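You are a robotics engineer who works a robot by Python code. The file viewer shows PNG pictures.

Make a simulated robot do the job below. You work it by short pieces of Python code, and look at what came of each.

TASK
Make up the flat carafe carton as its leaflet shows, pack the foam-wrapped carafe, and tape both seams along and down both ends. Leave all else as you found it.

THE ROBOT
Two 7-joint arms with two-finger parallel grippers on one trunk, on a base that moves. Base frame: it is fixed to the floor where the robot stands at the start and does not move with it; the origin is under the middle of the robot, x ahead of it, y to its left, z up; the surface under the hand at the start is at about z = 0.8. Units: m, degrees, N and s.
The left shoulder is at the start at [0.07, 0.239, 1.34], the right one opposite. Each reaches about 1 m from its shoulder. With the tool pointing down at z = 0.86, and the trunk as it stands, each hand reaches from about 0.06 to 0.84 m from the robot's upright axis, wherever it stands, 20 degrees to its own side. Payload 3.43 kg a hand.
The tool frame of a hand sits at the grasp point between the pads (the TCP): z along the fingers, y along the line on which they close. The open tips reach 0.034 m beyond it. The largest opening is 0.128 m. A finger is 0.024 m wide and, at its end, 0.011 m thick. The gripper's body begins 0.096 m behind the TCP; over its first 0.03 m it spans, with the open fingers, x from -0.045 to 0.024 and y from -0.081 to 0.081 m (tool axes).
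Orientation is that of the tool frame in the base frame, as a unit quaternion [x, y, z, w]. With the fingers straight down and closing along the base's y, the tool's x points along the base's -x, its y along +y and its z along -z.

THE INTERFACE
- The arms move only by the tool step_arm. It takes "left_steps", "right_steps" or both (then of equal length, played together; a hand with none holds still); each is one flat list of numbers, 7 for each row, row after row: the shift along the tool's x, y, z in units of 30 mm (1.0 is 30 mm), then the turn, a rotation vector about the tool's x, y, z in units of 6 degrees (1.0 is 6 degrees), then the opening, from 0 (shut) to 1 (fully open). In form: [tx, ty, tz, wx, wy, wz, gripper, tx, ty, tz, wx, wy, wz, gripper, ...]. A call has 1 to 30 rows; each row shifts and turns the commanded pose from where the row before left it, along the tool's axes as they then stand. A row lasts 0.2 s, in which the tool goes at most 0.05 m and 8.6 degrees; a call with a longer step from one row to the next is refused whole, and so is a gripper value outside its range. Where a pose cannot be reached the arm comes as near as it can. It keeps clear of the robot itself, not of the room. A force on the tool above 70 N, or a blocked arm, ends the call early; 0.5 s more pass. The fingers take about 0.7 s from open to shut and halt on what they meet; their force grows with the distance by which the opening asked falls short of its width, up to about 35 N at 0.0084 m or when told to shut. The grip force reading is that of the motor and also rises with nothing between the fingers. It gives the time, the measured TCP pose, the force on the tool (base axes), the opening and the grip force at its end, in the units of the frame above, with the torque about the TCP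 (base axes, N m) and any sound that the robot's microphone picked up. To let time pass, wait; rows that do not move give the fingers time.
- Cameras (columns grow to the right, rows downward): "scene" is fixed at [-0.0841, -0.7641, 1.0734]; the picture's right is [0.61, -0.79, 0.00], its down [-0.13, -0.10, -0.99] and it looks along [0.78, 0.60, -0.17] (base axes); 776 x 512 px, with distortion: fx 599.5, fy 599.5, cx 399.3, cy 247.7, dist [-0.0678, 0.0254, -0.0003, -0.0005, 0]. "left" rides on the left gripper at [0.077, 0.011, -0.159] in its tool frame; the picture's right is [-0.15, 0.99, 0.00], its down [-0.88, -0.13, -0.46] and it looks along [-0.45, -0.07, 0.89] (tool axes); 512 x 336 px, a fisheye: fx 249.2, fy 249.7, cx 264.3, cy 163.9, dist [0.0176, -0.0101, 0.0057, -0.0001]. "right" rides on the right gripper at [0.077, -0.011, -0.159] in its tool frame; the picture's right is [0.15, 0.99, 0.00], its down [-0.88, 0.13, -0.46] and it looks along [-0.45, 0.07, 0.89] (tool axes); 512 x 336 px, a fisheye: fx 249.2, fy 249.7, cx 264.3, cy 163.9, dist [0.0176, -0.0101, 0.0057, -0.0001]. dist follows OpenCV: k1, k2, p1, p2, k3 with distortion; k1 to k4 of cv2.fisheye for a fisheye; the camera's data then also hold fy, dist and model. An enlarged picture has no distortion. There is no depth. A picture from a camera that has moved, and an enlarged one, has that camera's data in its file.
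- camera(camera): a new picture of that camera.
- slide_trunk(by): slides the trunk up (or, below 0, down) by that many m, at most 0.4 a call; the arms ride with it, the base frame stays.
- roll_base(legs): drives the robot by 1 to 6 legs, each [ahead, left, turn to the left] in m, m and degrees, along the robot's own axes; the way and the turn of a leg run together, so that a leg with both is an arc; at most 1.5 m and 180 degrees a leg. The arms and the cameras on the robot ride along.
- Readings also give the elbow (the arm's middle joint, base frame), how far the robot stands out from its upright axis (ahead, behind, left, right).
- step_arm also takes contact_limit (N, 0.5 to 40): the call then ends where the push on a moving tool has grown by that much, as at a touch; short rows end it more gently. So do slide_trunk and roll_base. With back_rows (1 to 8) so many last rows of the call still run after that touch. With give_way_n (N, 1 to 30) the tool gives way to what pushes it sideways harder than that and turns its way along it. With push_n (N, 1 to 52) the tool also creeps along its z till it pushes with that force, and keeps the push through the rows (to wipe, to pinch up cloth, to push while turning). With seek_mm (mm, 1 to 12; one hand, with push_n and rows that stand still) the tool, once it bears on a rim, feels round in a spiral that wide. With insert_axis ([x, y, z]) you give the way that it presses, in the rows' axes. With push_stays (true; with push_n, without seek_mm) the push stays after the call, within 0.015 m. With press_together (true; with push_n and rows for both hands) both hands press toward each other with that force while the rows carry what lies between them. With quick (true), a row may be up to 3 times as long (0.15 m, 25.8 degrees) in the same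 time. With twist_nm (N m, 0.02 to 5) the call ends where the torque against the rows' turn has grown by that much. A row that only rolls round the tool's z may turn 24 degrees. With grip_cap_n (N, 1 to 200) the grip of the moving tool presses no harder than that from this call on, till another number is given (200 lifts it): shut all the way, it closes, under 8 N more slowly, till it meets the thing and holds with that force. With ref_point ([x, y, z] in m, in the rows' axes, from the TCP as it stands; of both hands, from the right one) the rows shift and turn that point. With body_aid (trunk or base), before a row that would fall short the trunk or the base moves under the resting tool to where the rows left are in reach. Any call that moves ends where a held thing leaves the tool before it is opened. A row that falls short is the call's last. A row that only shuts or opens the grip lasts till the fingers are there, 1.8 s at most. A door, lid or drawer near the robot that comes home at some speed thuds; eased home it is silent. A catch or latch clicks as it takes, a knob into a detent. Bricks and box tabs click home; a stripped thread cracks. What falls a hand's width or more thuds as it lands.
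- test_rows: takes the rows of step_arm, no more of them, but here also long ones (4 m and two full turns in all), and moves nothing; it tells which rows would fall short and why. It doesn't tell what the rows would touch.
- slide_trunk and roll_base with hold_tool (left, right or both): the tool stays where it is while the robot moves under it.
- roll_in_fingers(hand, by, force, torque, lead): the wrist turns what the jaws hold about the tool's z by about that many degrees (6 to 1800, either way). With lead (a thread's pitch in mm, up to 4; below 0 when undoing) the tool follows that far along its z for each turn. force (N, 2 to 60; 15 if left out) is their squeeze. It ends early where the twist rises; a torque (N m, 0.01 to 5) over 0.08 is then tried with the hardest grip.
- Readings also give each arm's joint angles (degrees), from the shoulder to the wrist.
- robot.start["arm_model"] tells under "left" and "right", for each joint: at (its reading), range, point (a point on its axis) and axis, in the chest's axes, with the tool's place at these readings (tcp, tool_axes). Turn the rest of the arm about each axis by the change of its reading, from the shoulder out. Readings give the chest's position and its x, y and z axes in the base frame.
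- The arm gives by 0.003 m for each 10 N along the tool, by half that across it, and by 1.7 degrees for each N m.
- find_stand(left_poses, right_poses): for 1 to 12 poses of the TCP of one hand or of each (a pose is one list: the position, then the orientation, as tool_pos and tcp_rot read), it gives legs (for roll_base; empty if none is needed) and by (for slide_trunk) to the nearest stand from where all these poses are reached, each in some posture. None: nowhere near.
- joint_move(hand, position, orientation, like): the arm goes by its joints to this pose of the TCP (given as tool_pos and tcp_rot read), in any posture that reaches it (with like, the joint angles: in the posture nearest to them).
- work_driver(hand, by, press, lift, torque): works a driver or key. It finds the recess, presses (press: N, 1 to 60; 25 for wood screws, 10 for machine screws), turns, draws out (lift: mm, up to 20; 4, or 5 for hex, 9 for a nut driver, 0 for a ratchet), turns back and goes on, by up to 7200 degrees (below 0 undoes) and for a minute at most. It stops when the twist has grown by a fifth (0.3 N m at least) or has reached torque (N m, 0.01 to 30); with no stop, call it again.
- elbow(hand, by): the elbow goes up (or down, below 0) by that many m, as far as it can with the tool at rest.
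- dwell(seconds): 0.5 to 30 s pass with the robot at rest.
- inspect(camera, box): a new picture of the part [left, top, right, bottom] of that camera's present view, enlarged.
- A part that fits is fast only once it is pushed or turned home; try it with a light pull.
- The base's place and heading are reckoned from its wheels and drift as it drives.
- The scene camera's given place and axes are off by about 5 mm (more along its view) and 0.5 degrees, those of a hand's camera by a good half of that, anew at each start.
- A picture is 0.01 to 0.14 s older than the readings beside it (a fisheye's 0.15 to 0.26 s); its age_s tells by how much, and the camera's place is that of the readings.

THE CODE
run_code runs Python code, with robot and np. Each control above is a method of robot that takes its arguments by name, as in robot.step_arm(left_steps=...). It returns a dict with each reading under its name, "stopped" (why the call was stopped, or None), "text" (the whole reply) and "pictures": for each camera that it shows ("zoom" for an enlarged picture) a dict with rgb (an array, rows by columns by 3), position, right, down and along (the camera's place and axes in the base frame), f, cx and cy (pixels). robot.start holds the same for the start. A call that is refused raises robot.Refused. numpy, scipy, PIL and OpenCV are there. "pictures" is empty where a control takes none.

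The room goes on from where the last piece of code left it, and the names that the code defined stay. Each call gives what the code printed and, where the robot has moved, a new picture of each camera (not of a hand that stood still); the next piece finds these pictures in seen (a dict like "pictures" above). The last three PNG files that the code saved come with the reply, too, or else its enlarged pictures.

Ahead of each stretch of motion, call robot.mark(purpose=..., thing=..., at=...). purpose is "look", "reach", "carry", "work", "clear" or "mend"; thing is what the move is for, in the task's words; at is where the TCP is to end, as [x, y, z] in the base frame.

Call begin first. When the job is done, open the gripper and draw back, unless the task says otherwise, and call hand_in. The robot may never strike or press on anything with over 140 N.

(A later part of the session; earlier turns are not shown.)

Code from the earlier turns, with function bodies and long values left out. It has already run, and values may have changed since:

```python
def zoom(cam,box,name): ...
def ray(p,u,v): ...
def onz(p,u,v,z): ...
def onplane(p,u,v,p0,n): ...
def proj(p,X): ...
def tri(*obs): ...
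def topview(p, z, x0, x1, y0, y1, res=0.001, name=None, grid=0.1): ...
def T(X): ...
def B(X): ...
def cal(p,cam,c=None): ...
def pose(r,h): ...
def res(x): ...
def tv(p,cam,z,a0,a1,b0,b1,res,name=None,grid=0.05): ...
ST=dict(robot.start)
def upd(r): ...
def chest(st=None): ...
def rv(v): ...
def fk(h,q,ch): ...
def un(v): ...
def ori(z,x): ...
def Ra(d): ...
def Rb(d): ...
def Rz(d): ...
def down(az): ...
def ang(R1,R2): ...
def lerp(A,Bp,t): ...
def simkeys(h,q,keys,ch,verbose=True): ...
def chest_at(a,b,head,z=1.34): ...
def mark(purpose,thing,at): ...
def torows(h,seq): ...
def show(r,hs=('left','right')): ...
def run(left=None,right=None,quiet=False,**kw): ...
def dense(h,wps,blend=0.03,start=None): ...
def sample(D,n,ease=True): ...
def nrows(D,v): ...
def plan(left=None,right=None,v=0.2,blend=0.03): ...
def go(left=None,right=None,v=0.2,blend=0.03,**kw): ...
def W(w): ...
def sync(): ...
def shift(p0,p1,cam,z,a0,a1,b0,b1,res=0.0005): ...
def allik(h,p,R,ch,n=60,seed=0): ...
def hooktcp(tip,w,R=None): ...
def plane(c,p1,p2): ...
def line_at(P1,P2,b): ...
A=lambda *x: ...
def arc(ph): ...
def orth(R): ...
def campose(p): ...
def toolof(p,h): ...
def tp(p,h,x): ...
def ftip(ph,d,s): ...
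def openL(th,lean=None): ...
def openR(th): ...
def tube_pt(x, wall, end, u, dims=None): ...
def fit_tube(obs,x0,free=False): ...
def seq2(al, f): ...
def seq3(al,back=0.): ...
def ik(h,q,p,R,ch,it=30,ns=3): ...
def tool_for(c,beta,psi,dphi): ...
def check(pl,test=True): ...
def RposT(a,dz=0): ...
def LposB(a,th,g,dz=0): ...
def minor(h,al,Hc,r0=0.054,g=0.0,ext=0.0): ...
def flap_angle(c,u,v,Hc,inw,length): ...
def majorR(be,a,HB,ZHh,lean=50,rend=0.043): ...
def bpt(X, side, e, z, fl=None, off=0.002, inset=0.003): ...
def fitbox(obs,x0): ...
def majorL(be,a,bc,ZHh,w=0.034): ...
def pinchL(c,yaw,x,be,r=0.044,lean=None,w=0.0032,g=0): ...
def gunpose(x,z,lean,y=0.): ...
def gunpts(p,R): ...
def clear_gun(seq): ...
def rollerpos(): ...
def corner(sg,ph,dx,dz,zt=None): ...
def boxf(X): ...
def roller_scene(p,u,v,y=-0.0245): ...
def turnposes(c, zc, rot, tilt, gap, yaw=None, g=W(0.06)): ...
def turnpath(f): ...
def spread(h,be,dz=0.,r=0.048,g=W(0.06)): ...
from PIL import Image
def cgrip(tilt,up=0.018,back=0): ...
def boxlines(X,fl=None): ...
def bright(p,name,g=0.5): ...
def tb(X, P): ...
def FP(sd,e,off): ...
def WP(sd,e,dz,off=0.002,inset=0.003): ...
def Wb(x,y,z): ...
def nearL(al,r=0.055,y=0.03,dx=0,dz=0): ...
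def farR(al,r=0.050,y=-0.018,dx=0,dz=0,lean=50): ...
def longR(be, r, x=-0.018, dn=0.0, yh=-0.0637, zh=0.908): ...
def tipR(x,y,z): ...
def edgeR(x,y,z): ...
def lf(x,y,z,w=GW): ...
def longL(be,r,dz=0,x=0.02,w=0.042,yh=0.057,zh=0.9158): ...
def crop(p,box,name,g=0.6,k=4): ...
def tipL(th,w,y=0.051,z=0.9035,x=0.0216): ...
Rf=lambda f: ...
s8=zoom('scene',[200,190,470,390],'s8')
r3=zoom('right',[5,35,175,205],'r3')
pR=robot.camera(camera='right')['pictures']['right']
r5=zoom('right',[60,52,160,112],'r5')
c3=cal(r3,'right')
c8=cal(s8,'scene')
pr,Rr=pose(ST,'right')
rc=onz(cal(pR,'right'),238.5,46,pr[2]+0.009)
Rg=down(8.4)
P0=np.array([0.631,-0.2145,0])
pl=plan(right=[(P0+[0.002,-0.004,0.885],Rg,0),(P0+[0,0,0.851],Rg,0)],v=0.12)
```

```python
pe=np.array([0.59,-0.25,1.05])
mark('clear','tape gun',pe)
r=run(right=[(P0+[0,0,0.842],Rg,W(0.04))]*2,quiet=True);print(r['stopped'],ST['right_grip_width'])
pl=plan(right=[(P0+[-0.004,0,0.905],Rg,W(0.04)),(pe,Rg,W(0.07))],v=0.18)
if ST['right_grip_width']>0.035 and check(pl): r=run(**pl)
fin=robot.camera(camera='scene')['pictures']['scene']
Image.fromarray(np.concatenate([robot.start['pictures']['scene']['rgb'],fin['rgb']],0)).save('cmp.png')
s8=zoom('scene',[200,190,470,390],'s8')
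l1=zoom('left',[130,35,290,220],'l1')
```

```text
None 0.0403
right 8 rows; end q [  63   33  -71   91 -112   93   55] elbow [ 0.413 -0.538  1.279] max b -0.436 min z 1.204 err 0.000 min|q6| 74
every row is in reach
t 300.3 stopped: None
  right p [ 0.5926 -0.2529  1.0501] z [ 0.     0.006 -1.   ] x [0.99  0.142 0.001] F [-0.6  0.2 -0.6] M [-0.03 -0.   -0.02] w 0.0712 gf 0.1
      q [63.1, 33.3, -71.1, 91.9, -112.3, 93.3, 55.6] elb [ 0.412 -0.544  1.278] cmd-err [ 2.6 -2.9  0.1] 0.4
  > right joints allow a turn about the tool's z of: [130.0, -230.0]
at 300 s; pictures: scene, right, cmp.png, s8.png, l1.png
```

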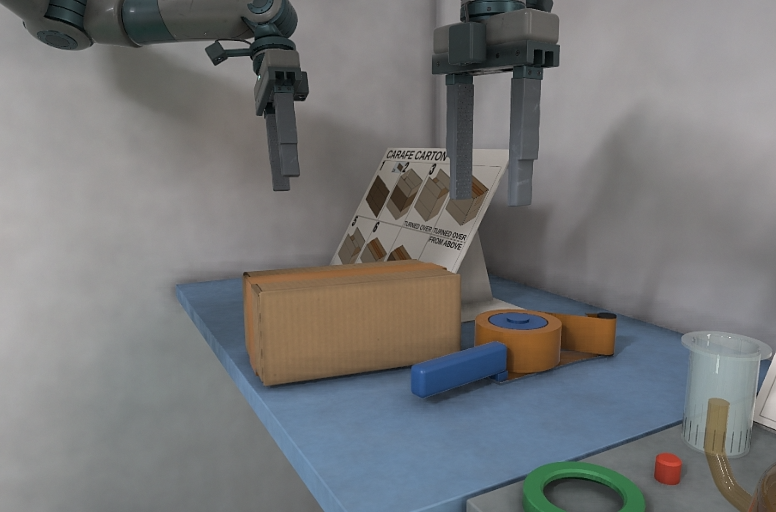

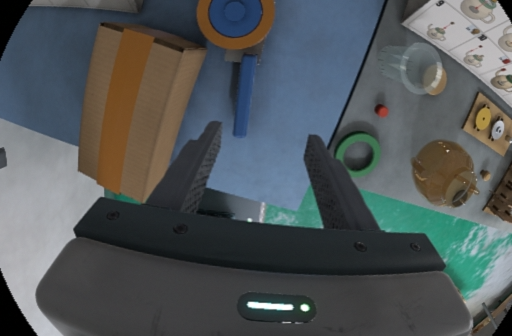

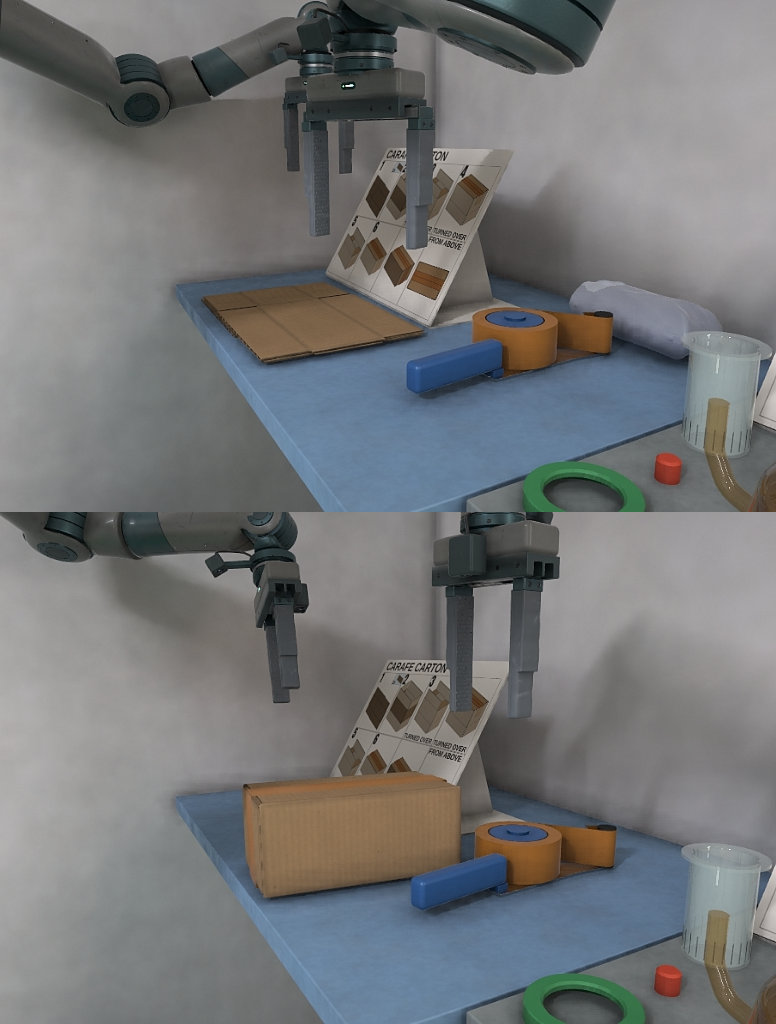

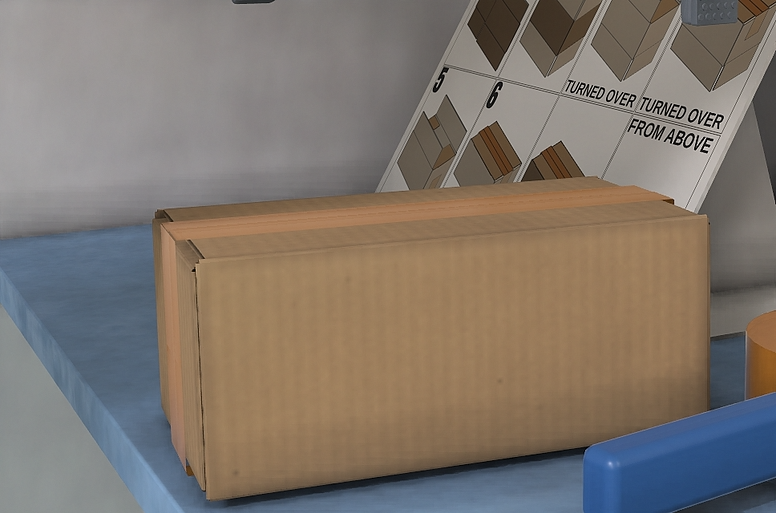

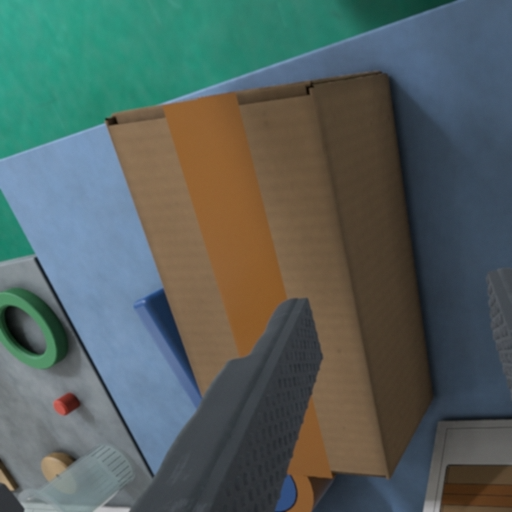

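Request:
hand_in()

```text
Handed in.
```

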